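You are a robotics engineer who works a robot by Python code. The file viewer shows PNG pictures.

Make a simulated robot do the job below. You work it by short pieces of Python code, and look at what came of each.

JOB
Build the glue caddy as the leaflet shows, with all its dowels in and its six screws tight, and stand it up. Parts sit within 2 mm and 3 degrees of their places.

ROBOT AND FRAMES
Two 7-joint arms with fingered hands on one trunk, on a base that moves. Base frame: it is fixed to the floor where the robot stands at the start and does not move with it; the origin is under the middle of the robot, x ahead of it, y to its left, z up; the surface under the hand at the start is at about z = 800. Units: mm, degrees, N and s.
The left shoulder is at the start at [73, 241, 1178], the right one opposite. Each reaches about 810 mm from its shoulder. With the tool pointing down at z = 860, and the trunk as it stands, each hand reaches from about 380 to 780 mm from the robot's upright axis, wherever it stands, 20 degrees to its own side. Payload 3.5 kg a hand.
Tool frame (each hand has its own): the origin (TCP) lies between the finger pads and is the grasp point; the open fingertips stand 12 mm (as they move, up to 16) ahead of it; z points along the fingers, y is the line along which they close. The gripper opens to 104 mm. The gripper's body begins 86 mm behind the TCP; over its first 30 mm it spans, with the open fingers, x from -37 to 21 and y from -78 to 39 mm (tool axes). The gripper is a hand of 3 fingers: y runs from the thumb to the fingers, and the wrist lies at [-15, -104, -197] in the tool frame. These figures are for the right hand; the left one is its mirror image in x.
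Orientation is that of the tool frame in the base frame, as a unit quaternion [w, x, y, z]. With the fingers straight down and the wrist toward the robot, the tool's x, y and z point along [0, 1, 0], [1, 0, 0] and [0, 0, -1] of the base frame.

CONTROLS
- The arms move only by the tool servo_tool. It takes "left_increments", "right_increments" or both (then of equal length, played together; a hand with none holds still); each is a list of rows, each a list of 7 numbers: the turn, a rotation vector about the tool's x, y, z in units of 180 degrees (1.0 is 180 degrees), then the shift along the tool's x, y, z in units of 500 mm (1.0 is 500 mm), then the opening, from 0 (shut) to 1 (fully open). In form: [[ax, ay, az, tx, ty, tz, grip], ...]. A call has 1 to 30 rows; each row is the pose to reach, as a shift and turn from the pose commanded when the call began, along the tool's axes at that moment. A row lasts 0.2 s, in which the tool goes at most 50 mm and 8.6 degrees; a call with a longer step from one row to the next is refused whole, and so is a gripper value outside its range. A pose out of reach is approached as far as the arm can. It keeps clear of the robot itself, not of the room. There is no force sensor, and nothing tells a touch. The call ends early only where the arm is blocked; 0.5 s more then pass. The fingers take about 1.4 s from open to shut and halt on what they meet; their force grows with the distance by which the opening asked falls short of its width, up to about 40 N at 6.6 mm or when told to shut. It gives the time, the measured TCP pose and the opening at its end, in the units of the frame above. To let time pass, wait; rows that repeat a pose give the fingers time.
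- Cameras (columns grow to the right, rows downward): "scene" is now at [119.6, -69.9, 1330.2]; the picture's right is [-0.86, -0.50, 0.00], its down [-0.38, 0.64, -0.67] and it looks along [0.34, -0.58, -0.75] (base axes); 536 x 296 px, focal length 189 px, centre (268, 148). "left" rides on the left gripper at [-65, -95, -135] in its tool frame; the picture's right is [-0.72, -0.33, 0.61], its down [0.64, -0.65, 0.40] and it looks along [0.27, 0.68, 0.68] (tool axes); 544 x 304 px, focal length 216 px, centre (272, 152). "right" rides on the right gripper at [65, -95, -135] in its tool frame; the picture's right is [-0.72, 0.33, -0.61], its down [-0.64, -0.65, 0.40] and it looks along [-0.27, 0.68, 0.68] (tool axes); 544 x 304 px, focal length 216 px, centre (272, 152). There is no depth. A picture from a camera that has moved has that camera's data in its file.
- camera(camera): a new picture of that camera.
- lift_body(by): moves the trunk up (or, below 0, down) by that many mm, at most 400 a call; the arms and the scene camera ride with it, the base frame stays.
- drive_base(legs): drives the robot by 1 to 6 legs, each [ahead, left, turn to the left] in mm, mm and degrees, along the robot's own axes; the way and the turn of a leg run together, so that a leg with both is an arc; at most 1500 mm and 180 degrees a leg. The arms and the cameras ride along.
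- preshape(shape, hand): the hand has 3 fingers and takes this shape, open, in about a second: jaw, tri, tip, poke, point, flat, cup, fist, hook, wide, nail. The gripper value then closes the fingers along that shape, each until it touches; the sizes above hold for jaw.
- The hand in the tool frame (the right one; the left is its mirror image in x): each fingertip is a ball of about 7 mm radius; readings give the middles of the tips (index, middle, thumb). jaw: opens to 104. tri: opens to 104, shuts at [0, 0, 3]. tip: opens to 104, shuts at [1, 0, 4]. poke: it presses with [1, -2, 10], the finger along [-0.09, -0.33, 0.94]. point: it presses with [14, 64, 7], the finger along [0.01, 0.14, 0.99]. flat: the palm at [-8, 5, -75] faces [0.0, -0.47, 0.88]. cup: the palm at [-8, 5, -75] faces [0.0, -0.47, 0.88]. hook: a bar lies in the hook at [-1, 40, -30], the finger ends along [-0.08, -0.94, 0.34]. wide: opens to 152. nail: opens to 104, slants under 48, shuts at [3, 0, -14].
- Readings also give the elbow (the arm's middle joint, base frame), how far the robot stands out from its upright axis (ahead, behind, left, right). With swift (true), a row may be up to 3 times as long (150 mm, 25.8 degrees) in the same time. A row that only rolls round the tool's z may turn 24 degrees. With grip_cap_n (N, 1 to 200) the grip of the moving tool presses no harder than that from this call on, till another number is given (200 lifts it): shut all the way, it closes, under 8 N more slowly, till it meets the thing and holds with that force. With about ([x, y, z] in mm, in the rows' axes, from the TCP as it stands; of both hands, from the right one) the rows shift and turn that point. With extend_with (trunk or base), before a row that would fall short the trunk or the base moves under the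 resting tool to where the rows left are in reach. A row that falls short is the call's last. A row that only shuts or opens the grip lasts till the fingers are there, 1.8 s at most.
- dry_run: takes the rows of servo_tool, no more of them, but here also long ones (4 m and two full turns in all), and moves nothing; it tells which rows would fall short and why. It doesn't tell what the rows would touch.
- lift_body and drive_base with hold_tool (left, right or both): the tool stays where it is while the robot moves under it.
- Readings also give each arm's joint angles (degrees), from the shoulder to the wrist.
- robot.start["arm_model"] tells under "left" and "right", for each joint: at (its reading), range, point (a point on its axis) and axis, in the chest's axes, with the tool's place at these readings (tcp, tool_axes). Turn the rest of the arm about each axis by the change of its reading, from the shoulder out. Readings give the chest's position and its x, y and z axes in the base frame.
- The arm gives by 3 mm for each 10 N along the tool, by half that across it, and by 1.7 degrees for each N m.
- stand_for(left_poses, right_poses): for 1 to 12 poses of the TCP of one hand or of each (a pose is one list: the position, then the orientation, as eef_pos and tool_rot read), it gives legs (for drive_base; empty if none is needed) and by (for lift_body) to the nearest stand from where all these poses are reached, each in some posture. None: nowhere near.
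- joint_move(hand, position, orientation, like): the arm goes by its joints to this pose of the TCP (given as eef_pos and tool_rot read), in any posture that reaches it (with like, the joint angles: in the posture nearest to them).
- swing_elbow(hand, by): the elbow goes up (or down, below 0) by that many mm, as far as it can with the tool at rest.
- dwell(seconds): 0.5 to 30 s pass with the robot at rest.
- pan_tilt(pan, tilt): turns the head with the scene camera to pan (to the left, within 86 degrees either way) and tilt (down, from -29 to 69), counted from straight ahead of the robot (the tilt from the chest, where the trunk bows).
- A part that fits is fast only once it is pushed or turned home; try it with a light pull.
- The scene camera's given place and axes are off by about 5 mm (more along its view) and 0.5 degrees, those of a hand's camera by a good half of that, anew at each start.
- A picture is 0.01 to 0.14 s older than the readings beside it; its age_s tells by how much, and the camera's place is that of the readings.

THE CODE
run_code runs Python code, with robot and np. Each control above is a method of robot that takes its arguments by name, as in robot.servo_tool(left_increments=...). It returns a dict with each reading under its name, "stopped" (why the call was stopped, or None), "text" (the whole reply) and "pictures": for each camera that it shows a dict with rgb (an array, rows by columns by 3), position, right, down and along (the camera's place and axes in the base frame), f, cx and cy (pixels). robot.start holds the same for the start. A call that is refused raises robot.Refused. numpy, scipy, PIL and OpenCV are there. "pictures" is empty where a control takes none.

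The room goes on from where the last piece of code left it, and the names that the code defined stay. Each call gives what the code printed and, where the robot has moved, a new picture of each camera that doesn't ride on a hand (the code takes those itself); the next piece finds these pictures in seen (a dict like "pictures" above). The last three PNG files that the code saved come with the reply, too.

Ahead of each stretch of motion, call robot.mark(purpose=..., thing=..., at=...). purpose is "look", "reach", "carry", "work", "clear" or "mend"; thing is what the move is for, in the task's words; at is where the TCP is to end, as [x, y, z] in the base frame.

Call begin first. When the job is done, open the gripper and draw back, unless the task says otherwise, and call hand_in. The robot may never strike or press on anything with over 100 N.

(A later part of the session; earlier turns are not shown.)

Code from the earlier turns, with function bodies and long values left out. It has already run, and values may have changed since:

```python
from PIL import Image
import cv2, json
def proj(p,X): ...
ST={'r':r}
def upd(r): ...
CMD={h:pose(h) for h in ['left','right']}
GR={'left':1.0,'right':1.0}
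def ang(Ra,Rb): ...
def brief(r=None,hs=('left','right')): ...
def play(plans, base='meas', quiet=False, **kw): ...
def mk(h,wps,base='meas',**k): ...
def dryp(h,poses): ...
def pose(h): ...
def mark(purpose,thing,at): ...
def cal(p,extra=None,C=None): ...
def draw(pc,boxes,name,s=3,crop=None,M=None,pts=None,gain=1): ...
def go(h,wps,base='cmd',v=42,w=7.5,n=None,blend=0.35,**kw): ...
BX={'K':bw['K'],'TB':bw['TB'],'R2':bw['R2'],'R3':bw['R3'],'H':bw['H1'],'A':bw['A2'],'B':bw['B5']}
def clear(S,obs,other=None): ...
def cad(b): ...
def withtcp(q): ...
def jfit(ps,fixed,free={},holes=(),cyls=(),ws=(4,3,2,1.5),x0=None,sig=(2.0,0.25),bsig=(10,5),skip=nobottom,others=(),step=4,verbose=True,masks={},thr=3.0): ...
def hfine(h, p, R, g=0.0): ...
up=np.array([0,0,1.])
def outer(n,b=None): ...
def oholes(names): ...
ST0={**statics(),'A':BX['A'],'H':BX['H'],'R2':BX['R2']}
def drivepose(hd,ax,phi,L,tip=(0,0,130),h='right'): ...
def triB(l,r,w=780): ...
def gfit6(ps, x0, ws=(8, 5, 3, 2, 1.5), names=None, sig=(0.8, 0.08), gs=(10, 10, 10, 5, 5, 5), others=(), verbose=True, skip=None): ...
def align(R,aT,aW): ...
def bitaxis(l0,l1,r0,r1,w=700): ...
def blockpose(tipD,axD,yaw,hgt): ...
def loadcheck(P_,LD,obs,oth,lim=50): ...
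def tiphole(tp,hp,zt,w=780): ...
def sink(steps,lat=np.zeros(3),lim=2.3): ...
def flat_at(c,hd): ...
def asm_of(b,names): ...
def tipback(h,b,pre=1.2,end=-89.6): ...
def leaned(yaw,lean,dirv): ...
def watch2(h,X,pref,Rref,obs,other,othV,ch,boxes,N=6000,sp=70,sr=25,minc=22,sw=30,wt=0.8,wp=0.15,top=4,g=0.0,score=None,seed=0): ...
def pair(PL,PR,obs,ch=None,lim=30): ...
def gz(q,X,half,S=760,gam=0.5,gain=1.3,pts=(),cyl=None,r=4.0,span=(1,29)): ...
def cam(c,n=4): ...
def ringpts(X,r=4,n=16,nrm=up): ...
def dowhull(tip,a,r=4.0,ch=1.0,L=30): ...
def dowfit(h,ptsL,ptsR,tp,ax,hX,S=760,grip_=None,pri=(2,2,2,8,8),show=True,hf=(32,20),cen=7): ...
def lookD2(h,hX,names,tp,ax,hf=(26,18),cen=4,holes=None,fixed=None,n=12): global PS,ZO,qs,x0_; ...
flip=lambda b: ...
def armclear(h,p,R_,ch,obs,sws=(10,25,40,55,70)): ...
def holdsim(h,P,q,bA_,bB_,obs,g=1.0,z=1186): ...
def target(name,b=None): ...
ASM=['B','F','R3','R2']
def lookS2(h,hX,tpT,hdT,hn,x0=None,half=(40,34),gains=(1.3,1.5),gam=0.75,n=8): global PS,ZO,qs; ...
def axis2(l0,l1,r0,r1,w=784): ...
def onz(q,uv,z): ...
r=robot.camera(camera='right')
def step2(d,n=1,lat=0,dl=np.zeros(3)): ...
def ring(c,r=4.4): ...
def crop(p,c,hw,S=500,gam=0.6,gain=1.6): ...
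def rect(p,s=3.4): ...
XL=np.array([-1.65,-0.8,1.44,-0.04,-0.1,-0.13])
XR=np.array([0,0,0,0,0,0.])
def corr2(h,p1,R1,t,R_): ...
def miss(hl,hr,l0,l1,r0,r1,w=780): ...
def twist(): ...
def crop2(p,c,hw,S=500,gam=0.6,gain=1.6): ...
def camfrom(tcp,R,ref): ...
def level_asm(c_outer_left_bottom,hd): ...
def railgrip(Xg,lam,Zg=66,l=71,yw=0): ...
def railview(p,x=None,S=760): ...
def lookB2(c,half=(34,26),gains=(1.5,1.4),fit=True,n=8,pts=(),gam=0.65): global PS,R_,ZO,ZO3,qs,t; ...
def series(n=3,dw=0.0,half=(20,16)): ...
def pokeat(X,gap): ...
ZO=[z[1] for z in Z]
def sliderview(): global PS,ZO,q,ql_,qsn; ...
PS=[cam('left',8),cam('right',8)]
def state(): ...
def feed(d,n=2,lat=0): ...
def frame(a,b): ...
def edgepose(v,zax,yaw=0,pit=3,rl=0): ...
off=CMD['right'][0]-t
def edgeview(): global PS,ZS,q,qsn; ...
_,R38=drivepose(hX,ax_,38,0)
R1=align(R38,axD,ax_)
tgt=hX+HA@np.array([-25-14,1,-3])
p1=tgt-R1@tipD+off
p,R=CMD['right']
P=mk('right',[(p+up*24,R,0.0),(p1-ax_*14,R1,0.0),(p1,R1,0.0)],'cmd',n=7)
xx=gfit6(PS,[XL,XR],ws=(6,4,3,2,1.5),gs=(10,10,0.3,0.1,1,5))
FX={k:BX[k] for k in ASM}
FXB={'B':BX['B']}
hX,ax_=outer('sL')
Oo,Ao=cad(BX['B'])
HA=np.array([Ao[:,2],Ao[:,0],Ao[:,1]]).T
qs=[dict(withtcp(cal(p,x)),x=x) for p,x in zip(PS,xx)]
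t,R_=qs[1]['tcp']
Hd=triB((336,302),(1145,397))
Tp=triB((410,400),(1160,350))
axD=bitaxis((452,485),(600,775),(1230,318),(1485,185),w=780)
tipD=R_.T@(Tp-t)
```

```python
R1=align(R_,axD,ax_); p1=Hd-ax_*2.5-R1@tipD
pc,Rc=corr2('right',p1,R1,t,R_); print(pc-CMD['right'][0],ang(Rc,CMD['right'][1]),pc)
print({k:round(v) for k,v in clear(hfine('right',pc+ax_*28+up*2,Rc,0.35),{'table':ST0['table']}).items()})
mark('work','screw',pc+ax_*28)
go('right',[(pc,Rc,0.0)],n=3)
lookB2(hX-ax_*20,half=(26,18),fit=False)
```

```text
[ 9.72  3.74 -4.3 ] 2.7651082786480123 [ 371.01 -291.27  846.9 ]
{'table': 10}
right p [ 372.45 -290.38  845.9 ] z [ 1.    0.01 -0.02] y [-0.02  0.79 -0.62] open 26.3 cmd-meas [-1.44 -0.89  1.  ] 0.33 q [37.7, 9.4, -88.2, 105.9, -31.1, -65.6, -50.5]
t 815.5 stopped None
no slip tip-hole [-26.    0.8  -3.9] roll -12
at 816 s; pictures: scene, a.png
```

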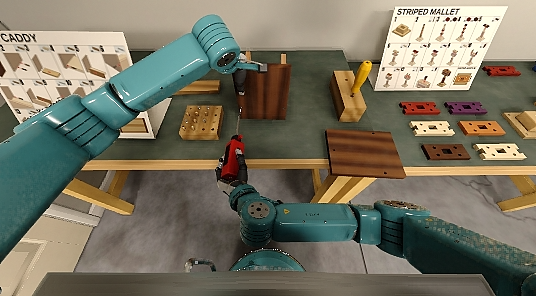

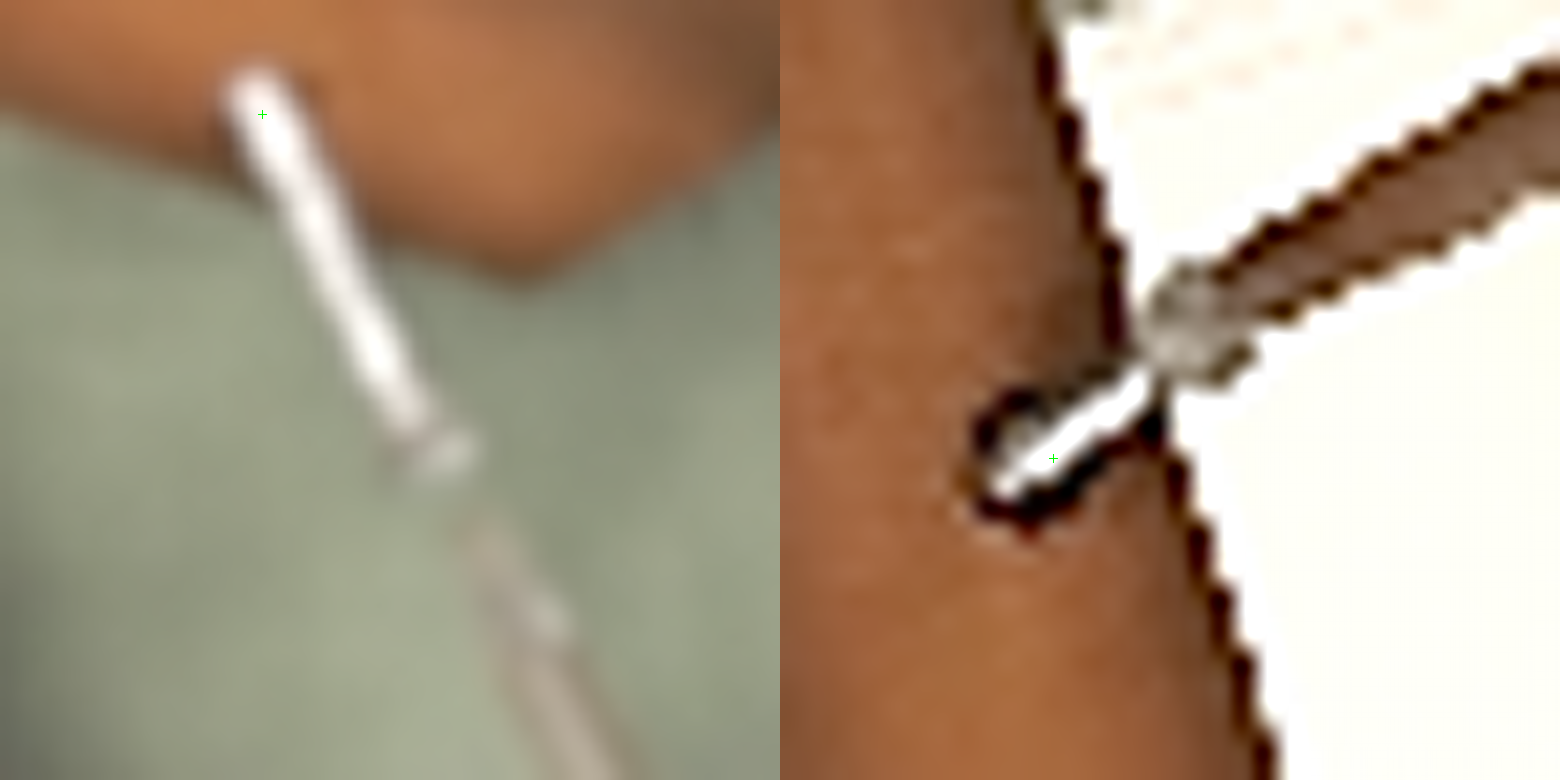

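```python
Hd,Pb=miss((443,460),(1195,322),(478,540),(592,770),(1290,272),(1550,135))
Ho=triB((255,98),(1035,462))
m0=pose('right')[0].copy(); lat=Hd-Pb
feed(3.0,1,lat); feed(4.5,2,HA@[0,-0.2,0.5])
lookB2(hX-ax_*16,half=(26,18),fit=False,pts=[hX-ax_*20])
```

```text
rel hole [-23.44   0.78  -3.33] tool [ -6.4 -10.5 155.5] [array([ 0. , -0.1]), array([ 0.1, -0. ])]
bit line - head [ 0.    0.36 -0.05]
rel hole [ 1.38 -0.26 -0.19] tool [ -8.6 -14.8 180.1] [array([ 0.2, -0.2]), array([ 0.2, -0.1])]
t 816.0 adv [2.9 0.9 0.8] defl [-1.3 -2.2  0.2] twist [-0.16  0.02  0.03] roll -12
t 816.9 adv [ 6.9 -0.3  1.7] defl [-0.8 -1.2 -0.2] twist [-0.16  0.02  0.03] roll -12
no slip tip-hole [-18.   -0.3  -3. ] roll -12
at 817 s; pictures: scene, a.png
```

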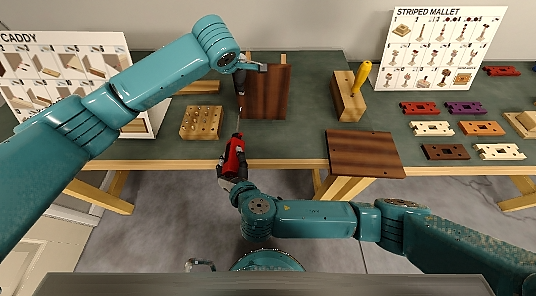

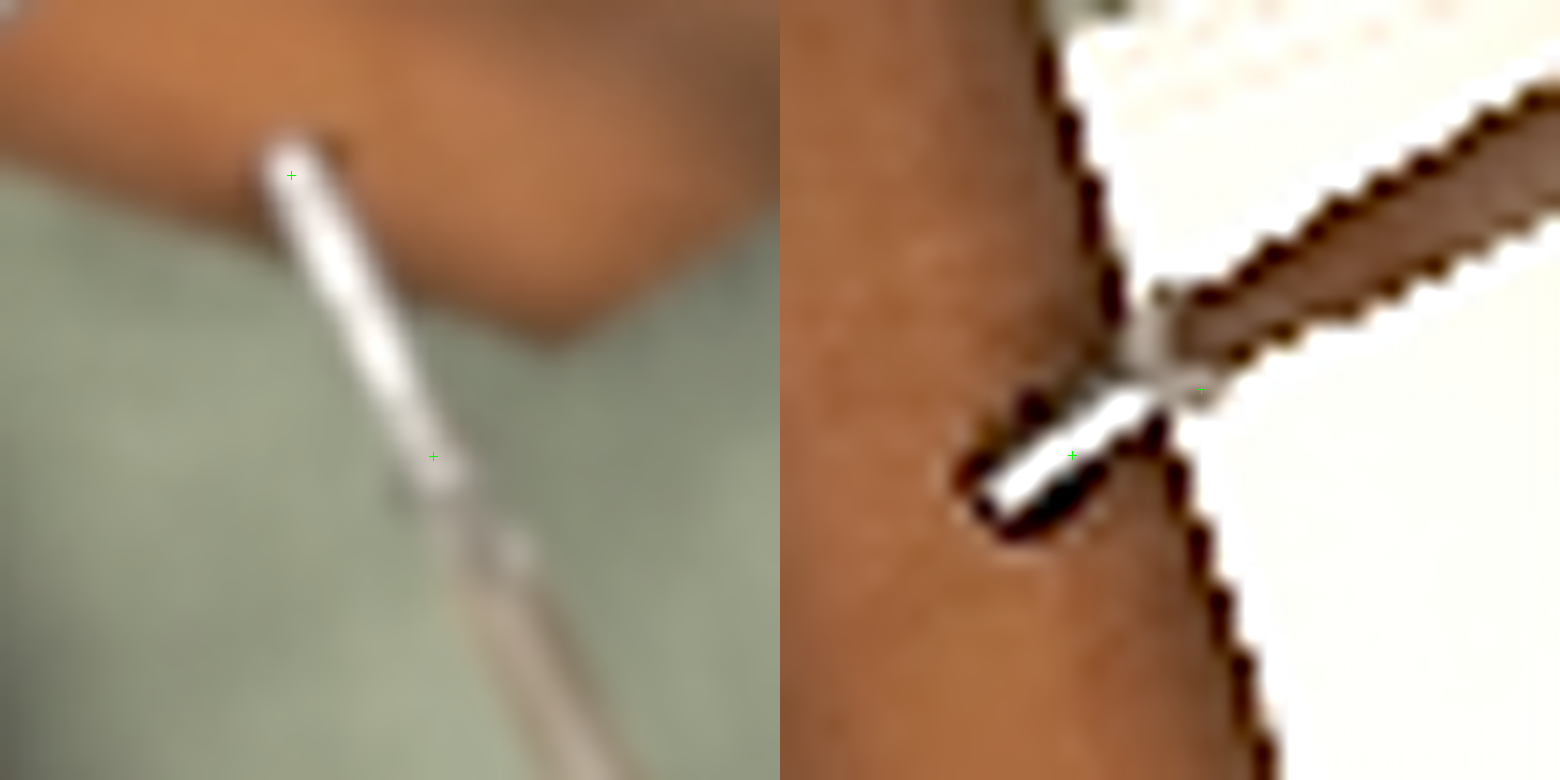

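```python
def screwdir(hl,hr,el,er):
    a=triB(hl,hr); b=triB(el,er); d=HA.T@(b-a); print('entry-head',d.round(2),'slope',(d[1:]/d[0]).round(3)); return a,b
Hd,Ho=screwdir((445,490),(1175,345),(289,160),(1020,488))
feed(0.5,2,HA@[0,-0.8,3.0])
lookB2(hX-ax_*16,half=(26,18),fit=False,pts=[hX-ax_*20])
```

```text
rel hole [-20.96   0.14  -2.6 ] tool [ -6.5  -9.8 150. ] [array([ 0.8, -1. ]), array([ 1. , -0.2])]
rel hole [ 0.91 -1.8   0.76] tool [ -8.3 -14.7 171.6] [array([ 0.8, -0.9]), array([ 1. , -0.2])]
entry-head [21.88 -1.95  3.36] slope [-0.09  0.15]
t 817.5 adv [ 7.1 -0.8  3.7] defl [-0.5 -1.5  0.9] twist [-0.2   0.09  0.04] roll -12
no slip tip-hole [-17.4  -0.7  -0.5] roll -12
at 818 s; pictures: scene, a.png
```

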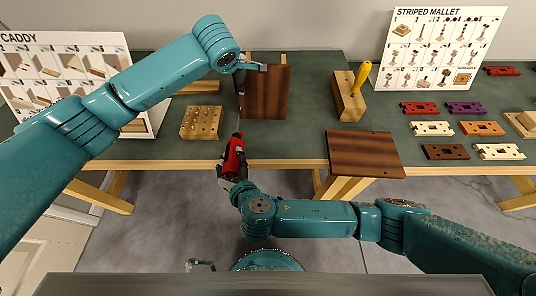

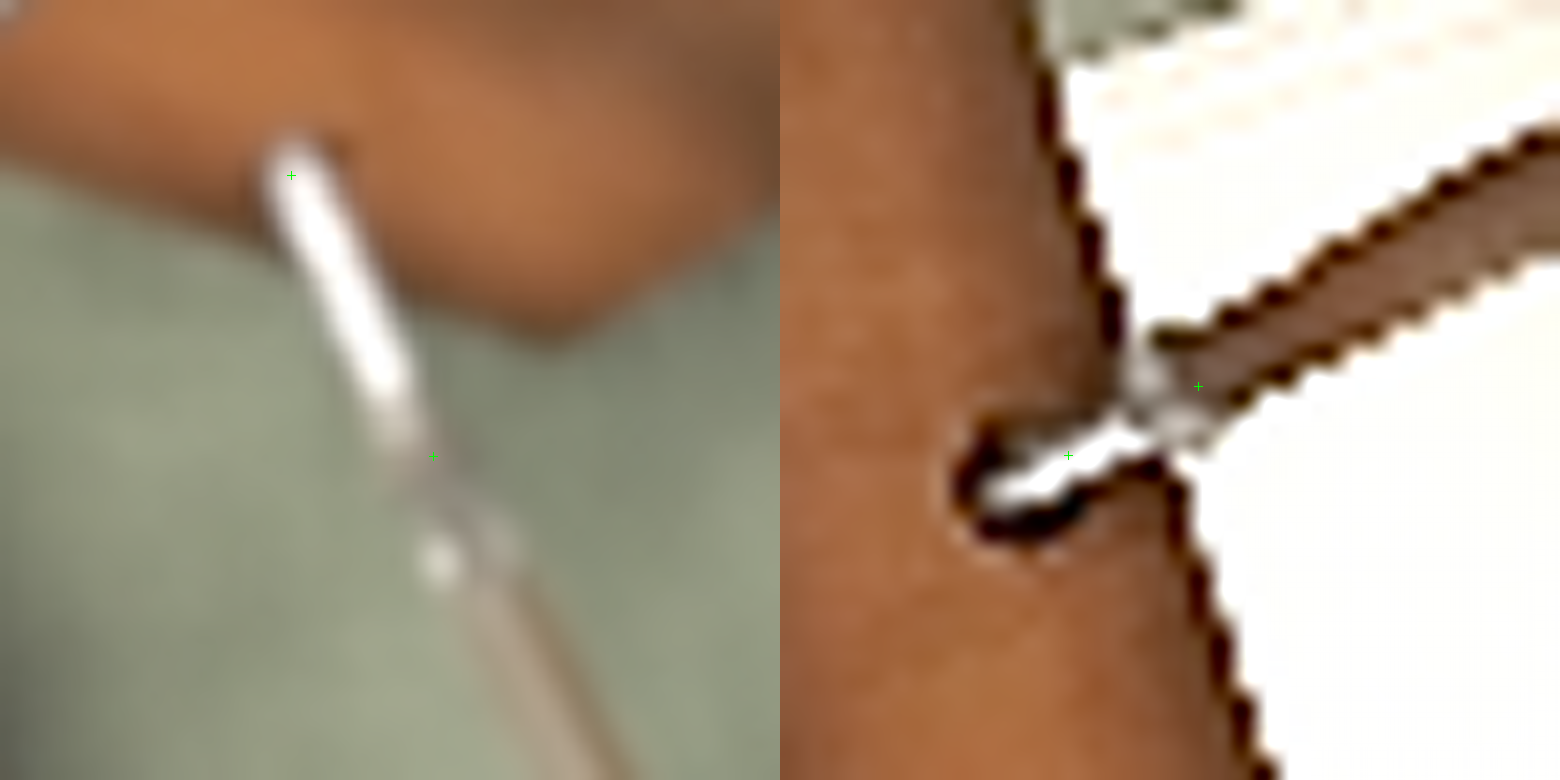

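```python
qs,_=jfit(PS,FXB,{},holes=oholes(('sh',)),ws=(3,2,1.5),x0=[q['x'] for q in qs],sig=(2,0.15),verbose=True); t,R_=qs[1]['tcp']
Hd,Ho=screwdir((430,483),(1168,390),(292,165),(1020,487))
bitaxis((293,170),(391,400),(1000,495),(1130,436),w=780); bitaxis((492,605),(585,770),(1270,345),(1550,198),w=780)
```

```text
left [-2.29 -0.7   1.08  0.03 -0.11 -0.15] [(76, 0.06), (2, 0.07), 0]
right [ 2.11 -0.66  1.03  0.05  0.05 -0.07] [(27, 0.06), 0, 0]
rel hole [-21.09   1.11   0.43] tool [ -5.6 -10.5 150.4] [array([ 0.2, -0.3]), array([ 0.3, -0.1])]
rel hole [ 0.21 -0.27  1.41] tool [ -5.8 -13.5 171.5] [array([-0.,  0.]), array([-0.,  0.])]
entry-head [21.3  -1.38  0.97] slope [-0.07  0.05]
tool [ 0.04 -0.1   0.99] hole [ 1.   -0.06 -0.02]
tool [-0.04 -0.01  1.  ] hole [ 1.    0.06 -0.01]
at 818 s; pictures: none, as the robot has not moved
```

```python
feed(0.5,1,HA@[0,-1.2,0]); feed(2.0,1)
lookB2(hX-ax_*16,half=(26,18),fit=True,pts=[hX-ax_*20],n=4)
```

```text
t 818.1 adv [ 8.7 -2.   4.1] defl [-1.6 -1.5  0.5] twist [-0.2   0.09  0.04] roll -12
t 818.6 adv [ 8.6 -2.3  4.1] defl [ 0.5 -1.2  0.5] twist [-0.2   0.09  0.04] roll -12
left [ 1.07 -0.06 -0.44 -0.01  0.1  -0.  ] [(34, 0.38), (2, 0.01), 0]
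right [ 0.92 -0.4   0.04  0.08  0.05 -0.14] [(33, 0.05), 0, 0]
no slip tip-hole [-17.2   0.    0.3] roll -12
at 819 s; pictures: scene, a.png
```

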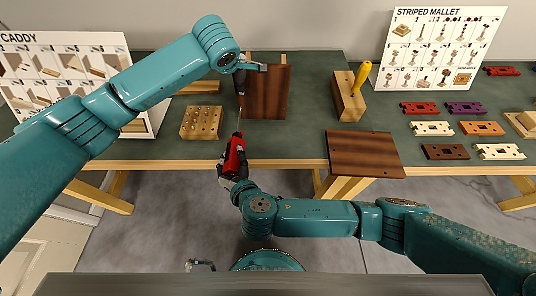

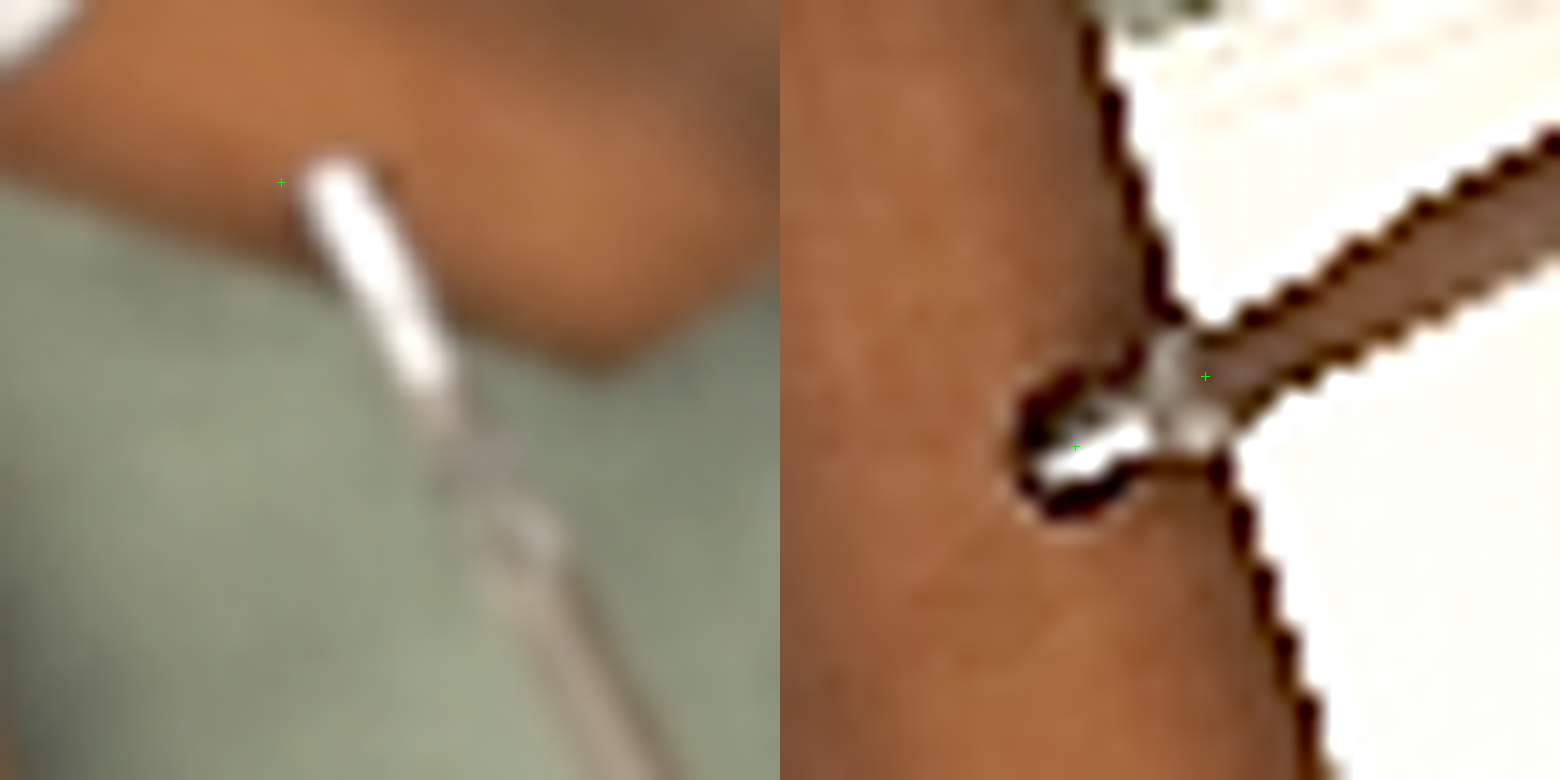

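```python
m0=pose('right')[0].copy()
def ff(dd): return HA@np.array([0,-0.25,0.25])*dd
d=feed(8.0,2,ff(7))
for k in range(5):
    dd=float(np.clip(8.5-d+0.8,-1,5)); d=feed(dd,2)
qs[0]['x']=XL
lookB2(hX-ax_*10,half=(26,18),fit=False,pts=[hX-ax_*10],n=2)
```

```text
t 819.4 adv [ 8.5 -3.7  0.9] defl [0.  0.7 1.3] twist [-0.47  0.15 -0.08] roll -12
t 820.9 adv [13.4 -2.7  2.4] defl [ 0.1 -0.2 -0.1] twist [-0.55  0.14 -0.01] roll -12
t 821.7 adv [19.  -2.5  1.5] defl [-0.5 -0.4  0.7] twist [-0.16  0.07 -0.16] roll -12
t 822.4 adv [21.9 -1.8  1.7] defl [ 1.6 -1.1  0.6] twist [-0.55  0.14 -0.01] roll -13
t 823.2 adv [22.9 -0.5  0.4] defl [ 5.6 -2.4  1.8] twist [-0.71  0.11  0.13] roll -14
t 824.0 adv [23.1  0.6  1.6] defl [ 9.1 -3.5  0.6] twist [-0.92 -0.06  0.08] roll -17
no slip tip-hole [5.  0.9 1.6] roll -17
at 824 s; pictures: scene, a.png
```

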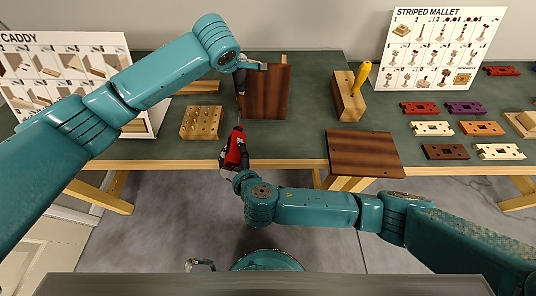

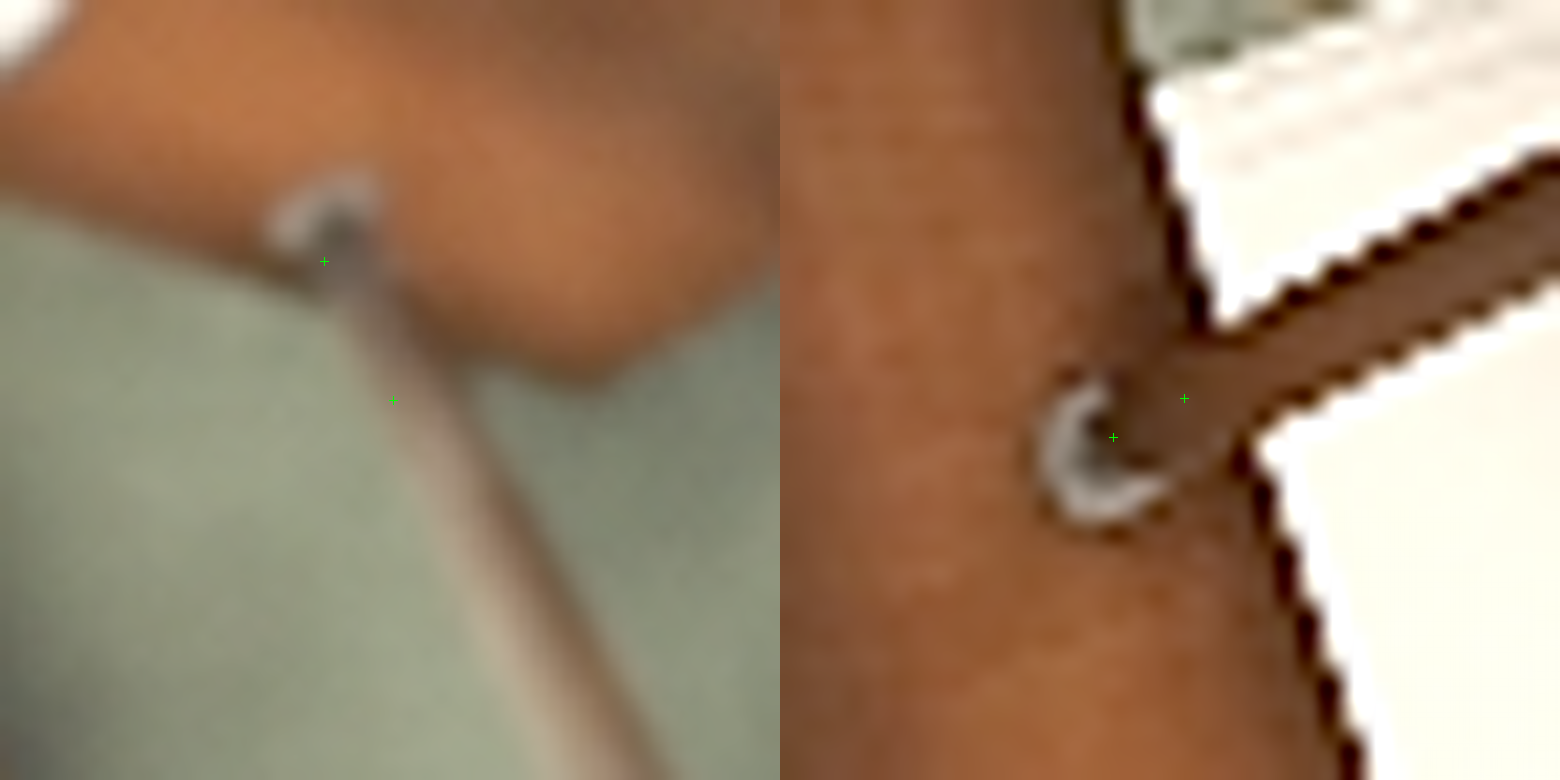

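```python
import inspect
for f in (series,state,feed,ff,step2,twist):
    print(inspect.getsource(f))
```

```text
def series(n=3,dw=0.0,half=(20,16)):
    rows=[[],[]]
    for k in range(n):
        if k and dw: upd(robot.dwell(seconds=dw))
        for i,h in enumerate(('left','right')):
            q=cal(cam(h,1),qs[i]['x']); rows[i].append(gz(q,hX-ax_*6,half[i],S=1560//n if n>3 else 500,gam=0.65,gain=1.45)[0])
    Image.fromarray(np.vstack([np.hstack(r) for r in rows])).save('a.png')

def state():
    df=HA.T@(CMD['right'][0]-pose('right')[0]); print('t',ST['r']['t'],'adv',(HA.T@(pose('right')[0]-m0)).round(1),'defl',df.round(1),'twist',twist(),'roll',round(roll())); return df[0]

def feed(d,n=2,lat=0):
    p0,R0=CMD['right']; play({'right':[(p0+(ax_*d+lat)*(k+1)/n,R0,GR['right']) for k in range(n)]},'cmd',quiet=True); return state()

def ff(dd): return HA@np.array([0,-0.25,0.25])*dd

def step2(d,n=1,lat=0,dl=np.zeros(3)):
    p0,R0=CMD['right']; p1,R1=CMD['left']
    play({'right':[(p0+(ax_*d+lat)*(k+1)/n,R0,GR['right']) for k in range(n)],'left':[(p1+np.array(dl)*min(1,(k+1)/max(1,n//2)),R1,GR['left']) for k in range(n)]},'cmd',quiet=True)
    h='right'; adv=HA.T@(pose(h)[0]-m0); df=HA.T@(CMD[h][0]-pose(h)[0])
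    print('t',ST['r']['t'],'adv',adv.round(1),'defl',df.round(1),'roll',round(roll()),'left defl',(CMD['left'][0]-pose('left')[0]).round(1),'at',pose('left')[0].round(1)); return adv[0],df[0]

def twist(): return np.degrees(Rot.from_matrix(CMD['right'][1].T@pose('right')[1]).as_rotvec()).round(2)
at 824 s; pictures: none, as the robot has not moved
```

```python
series(4); print(ST['r']['t']); r=robot.camera(camera='left'); print(r['t']); state()
```

```text
824.0
Traceback (most recent call last):
  File "code538", line 1, in <module>
    series(4); print(ST['r']['t']); r=robot.camera(camera='left'); print(r['t']); state()
                                                                         ~^^^^^
KeyError: 't'
at 828 s; pictures: a.png
```

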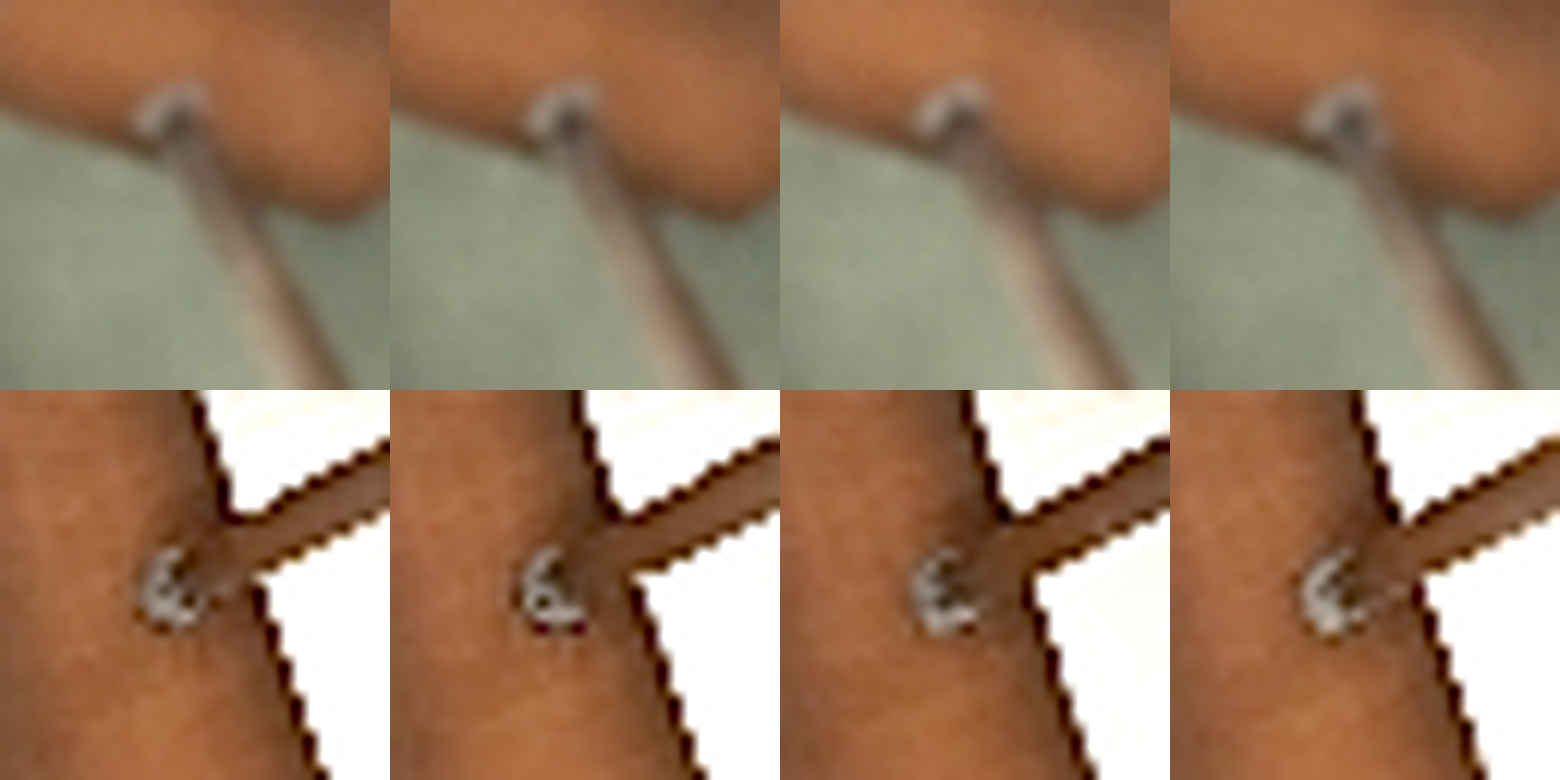

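```python
print(r.keys()); print(r['text'][:1500]); state()
```

```text
dict_keys(['stopped', 'text', 'taken', 'pictures'])
taken
t 824.0 adv [23.1  0.6  1.6] defl [ 9.1 -3.5  0.6] twist [-0.92 -0.06  0.08] roll -17
at 828 s; pictures: none, as the robot has not moved
```

```python
upd(robot.dwell(seconds=0.5)); state(); series(4)
```

```text
t 830.4 adv [24.5 -0.9 -0.3] defl [ 7.6 -2.1  2.5] twist [-0.89  0.26 -0.59] roll -19
at 831 s; pictures: scene, a.png
```

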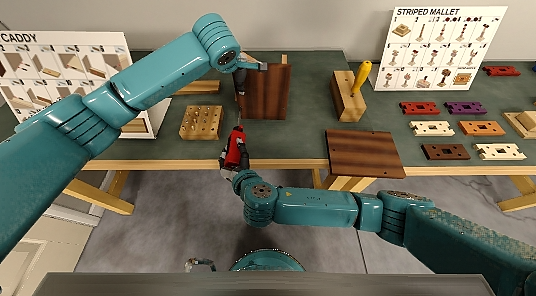

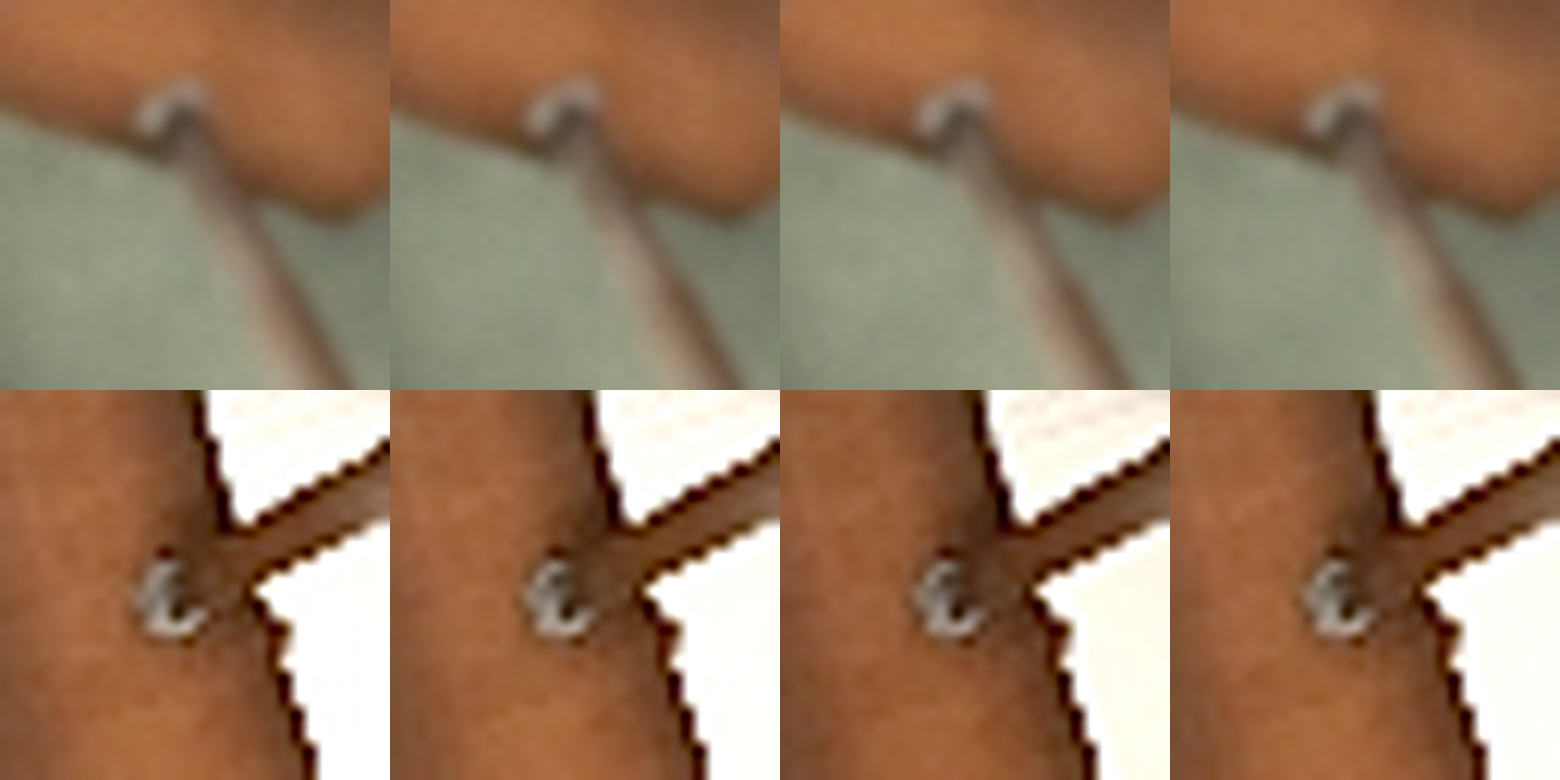

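```python
mark('work','screw',pose('right')[0]+ax_*1)
feed(4,2,ff(4)); feed(4,2,ff(4)); upd(robot.dwell(seconds=0.5)); state(); series(4)
```

```text
t 831.5 adv [24.6 -0.6  1.7] defl [11.6 -3.3  1.5] twist [-1.42  0.07 -0.71] roll -24
t 832.2 adv [25.  -2.1  1. ] defl [15.2 -2.8  3.2] twist [-1.74  0.22 -0.67] roll -27
t 832.8 adv [26.9 -0.3  0.5] defl [13.3 -4.6  3.7] twist [-1.8   0.16 -0.9 ] roll -30
at 833 s; pictures: scene, a.png
```

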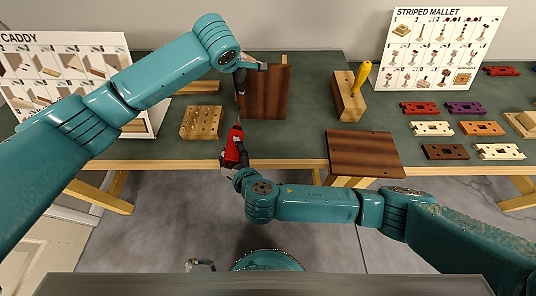

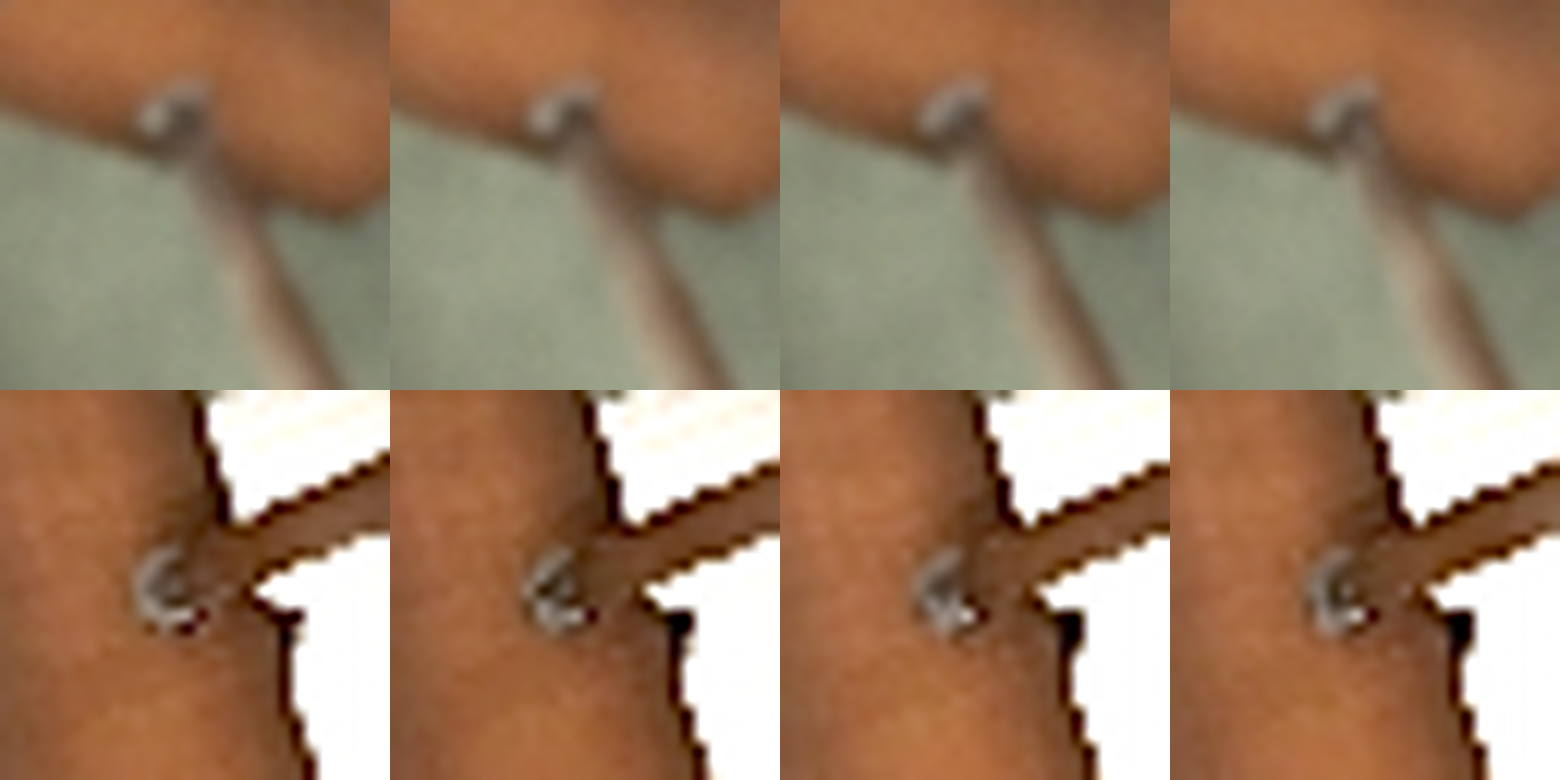

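```python
series(4)
```

```text
at 835 s; pictures: a.png
```

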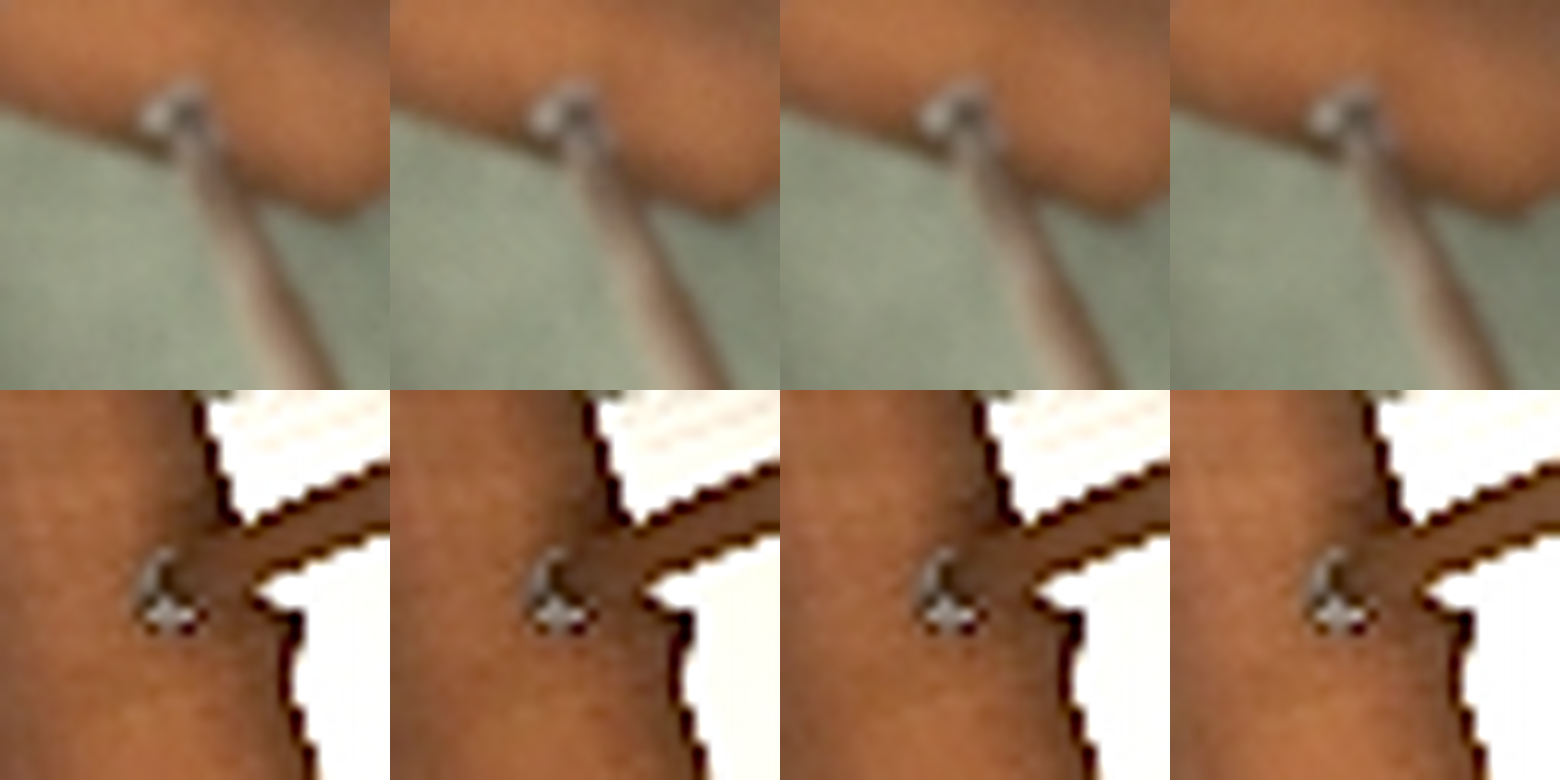

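```python
upd(robot.dwell(seconds=0.5)); state()
```

```text
t 835.5 adv [27.4 -0.2  0.6] defl [12.8 -4.7  3.6] twist [-1.81  0.24 -0.94] roll -32
at 836 s; pictures: scene
```

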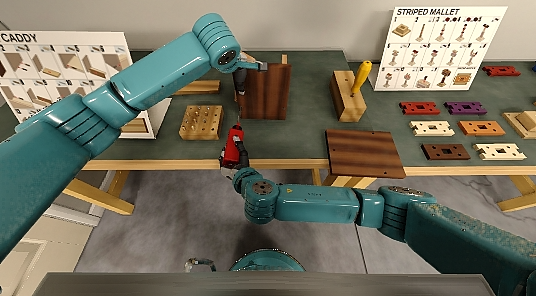

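```python
feed(3.5,2,ff(3)); upd(robot.dwell(seconds=0.5)); state(); print((CMD['left'][0]-pose('left')[0]).round(1),pose('left')[0].round(1)); series(4)
```

```text
t 836.4 adv [27.7  0.2  1.1] defl [16.  -5.8  3.9] twist [-1.83  0.5  -0.87] roll -33
t 837.0 adv [28.9 -2.   1.4] defl [14.8 -3.7  3.6] twist [-2.08  0.3  -1.06] roll -33
[ -6.8   1.9 -17.7] [ 562.4 -308.8  927.1]
at 837 s; pictures: scene, a.png
```

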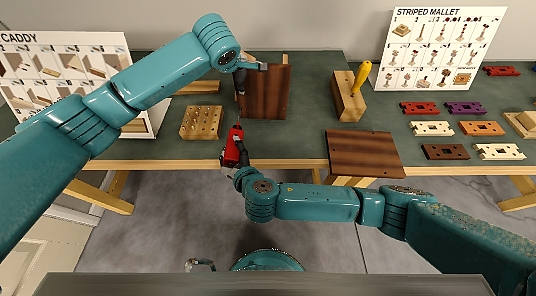

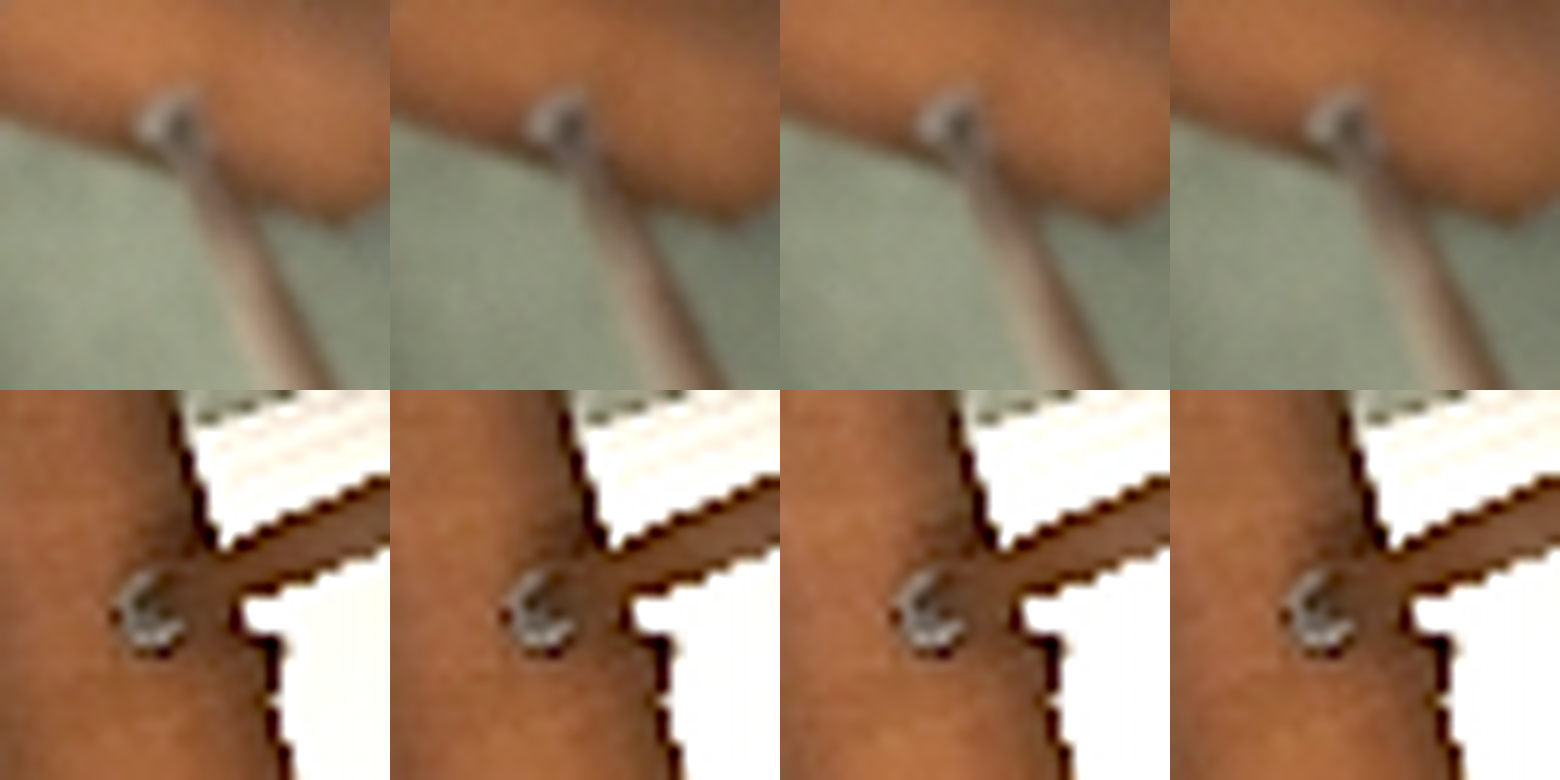

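```python
mark('clear','screw',pose('right')[0]-ax_*22)
pm,Rm=pose('right'); p0,R0=CMD['right']
# unload along the way it was loaded, then straight back
pu=pm+np.array([0,0,0.])-ax_*2
wp=[(p0+(pu-p0)*(k+1)/3,R0,GR['right']) for k in range(3)]+[(pu-ax_*d,R0,GR['right']) for d in (5,12,20)]
play({'right':wp},'cmd',quiet=True); state()
PS=[cam('left',8),cam('right',8)]
XLR=gfit6(PS,[XL,XR]); print(np.round(XLR,2))
```

```text
t 838.8 adv [ 9.2 -1.8  1.7] defl [-2.3 -0.1 -0.3] twist [ 0.13 -0.07 -0.  ] roll -28
assembly moved [ 1.63 -1.78  0.2   0.14  0.08 -1.25]
[[-1.31 -0.33  1.83 -0.06 -0.09 -0.12]
 [ 0.05  0.68 -0.16 -0.03 -0.   -0.02]]
at 839 s; pictures: scene
```

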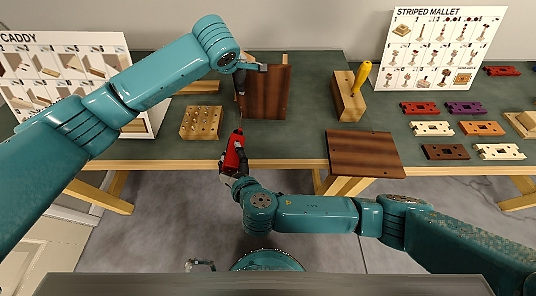

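```python
qs=[dict(withtcp(cal(p,x)),x=x) for p,x in zip(PS,XLR)]
hX,ax_=outer('sL'); hR=outer('sR')[0]; print(hX.round(1),ax_.round(3),hR.round(1))
Z=[gz(qs[0],hX,16,S=520,gam=0.65,gain=1.45,pts=[hX]),gz(qs[1],hX,14,S=520,gam=0.65,gain=1.45,pts=[hX]),gz(qs[1],hR,14,S=520,gam=0.65,gain=1.45,pts=[hR])]
Image.fromarray(np.hstack([z[0] for z in Z])).save('a.png')
Image.fromarray(np.vstack([cv2.resize(p['rgb'],None,fx=2,fy=2,interpolation=cv2.INTER_CUBIC) for p in PS])).save('b.png')
print(proj(qs[0],hR),proj(qs[1],hR))
```

```text
[ 554.6 -295.3  858.6] [ 1.   -0.05  0.02] [ 547.3 -437.1  858.5]
[449.39 131.98] [ 28.35 298.79]
at 839 s; pictures: a.png, b.png
```

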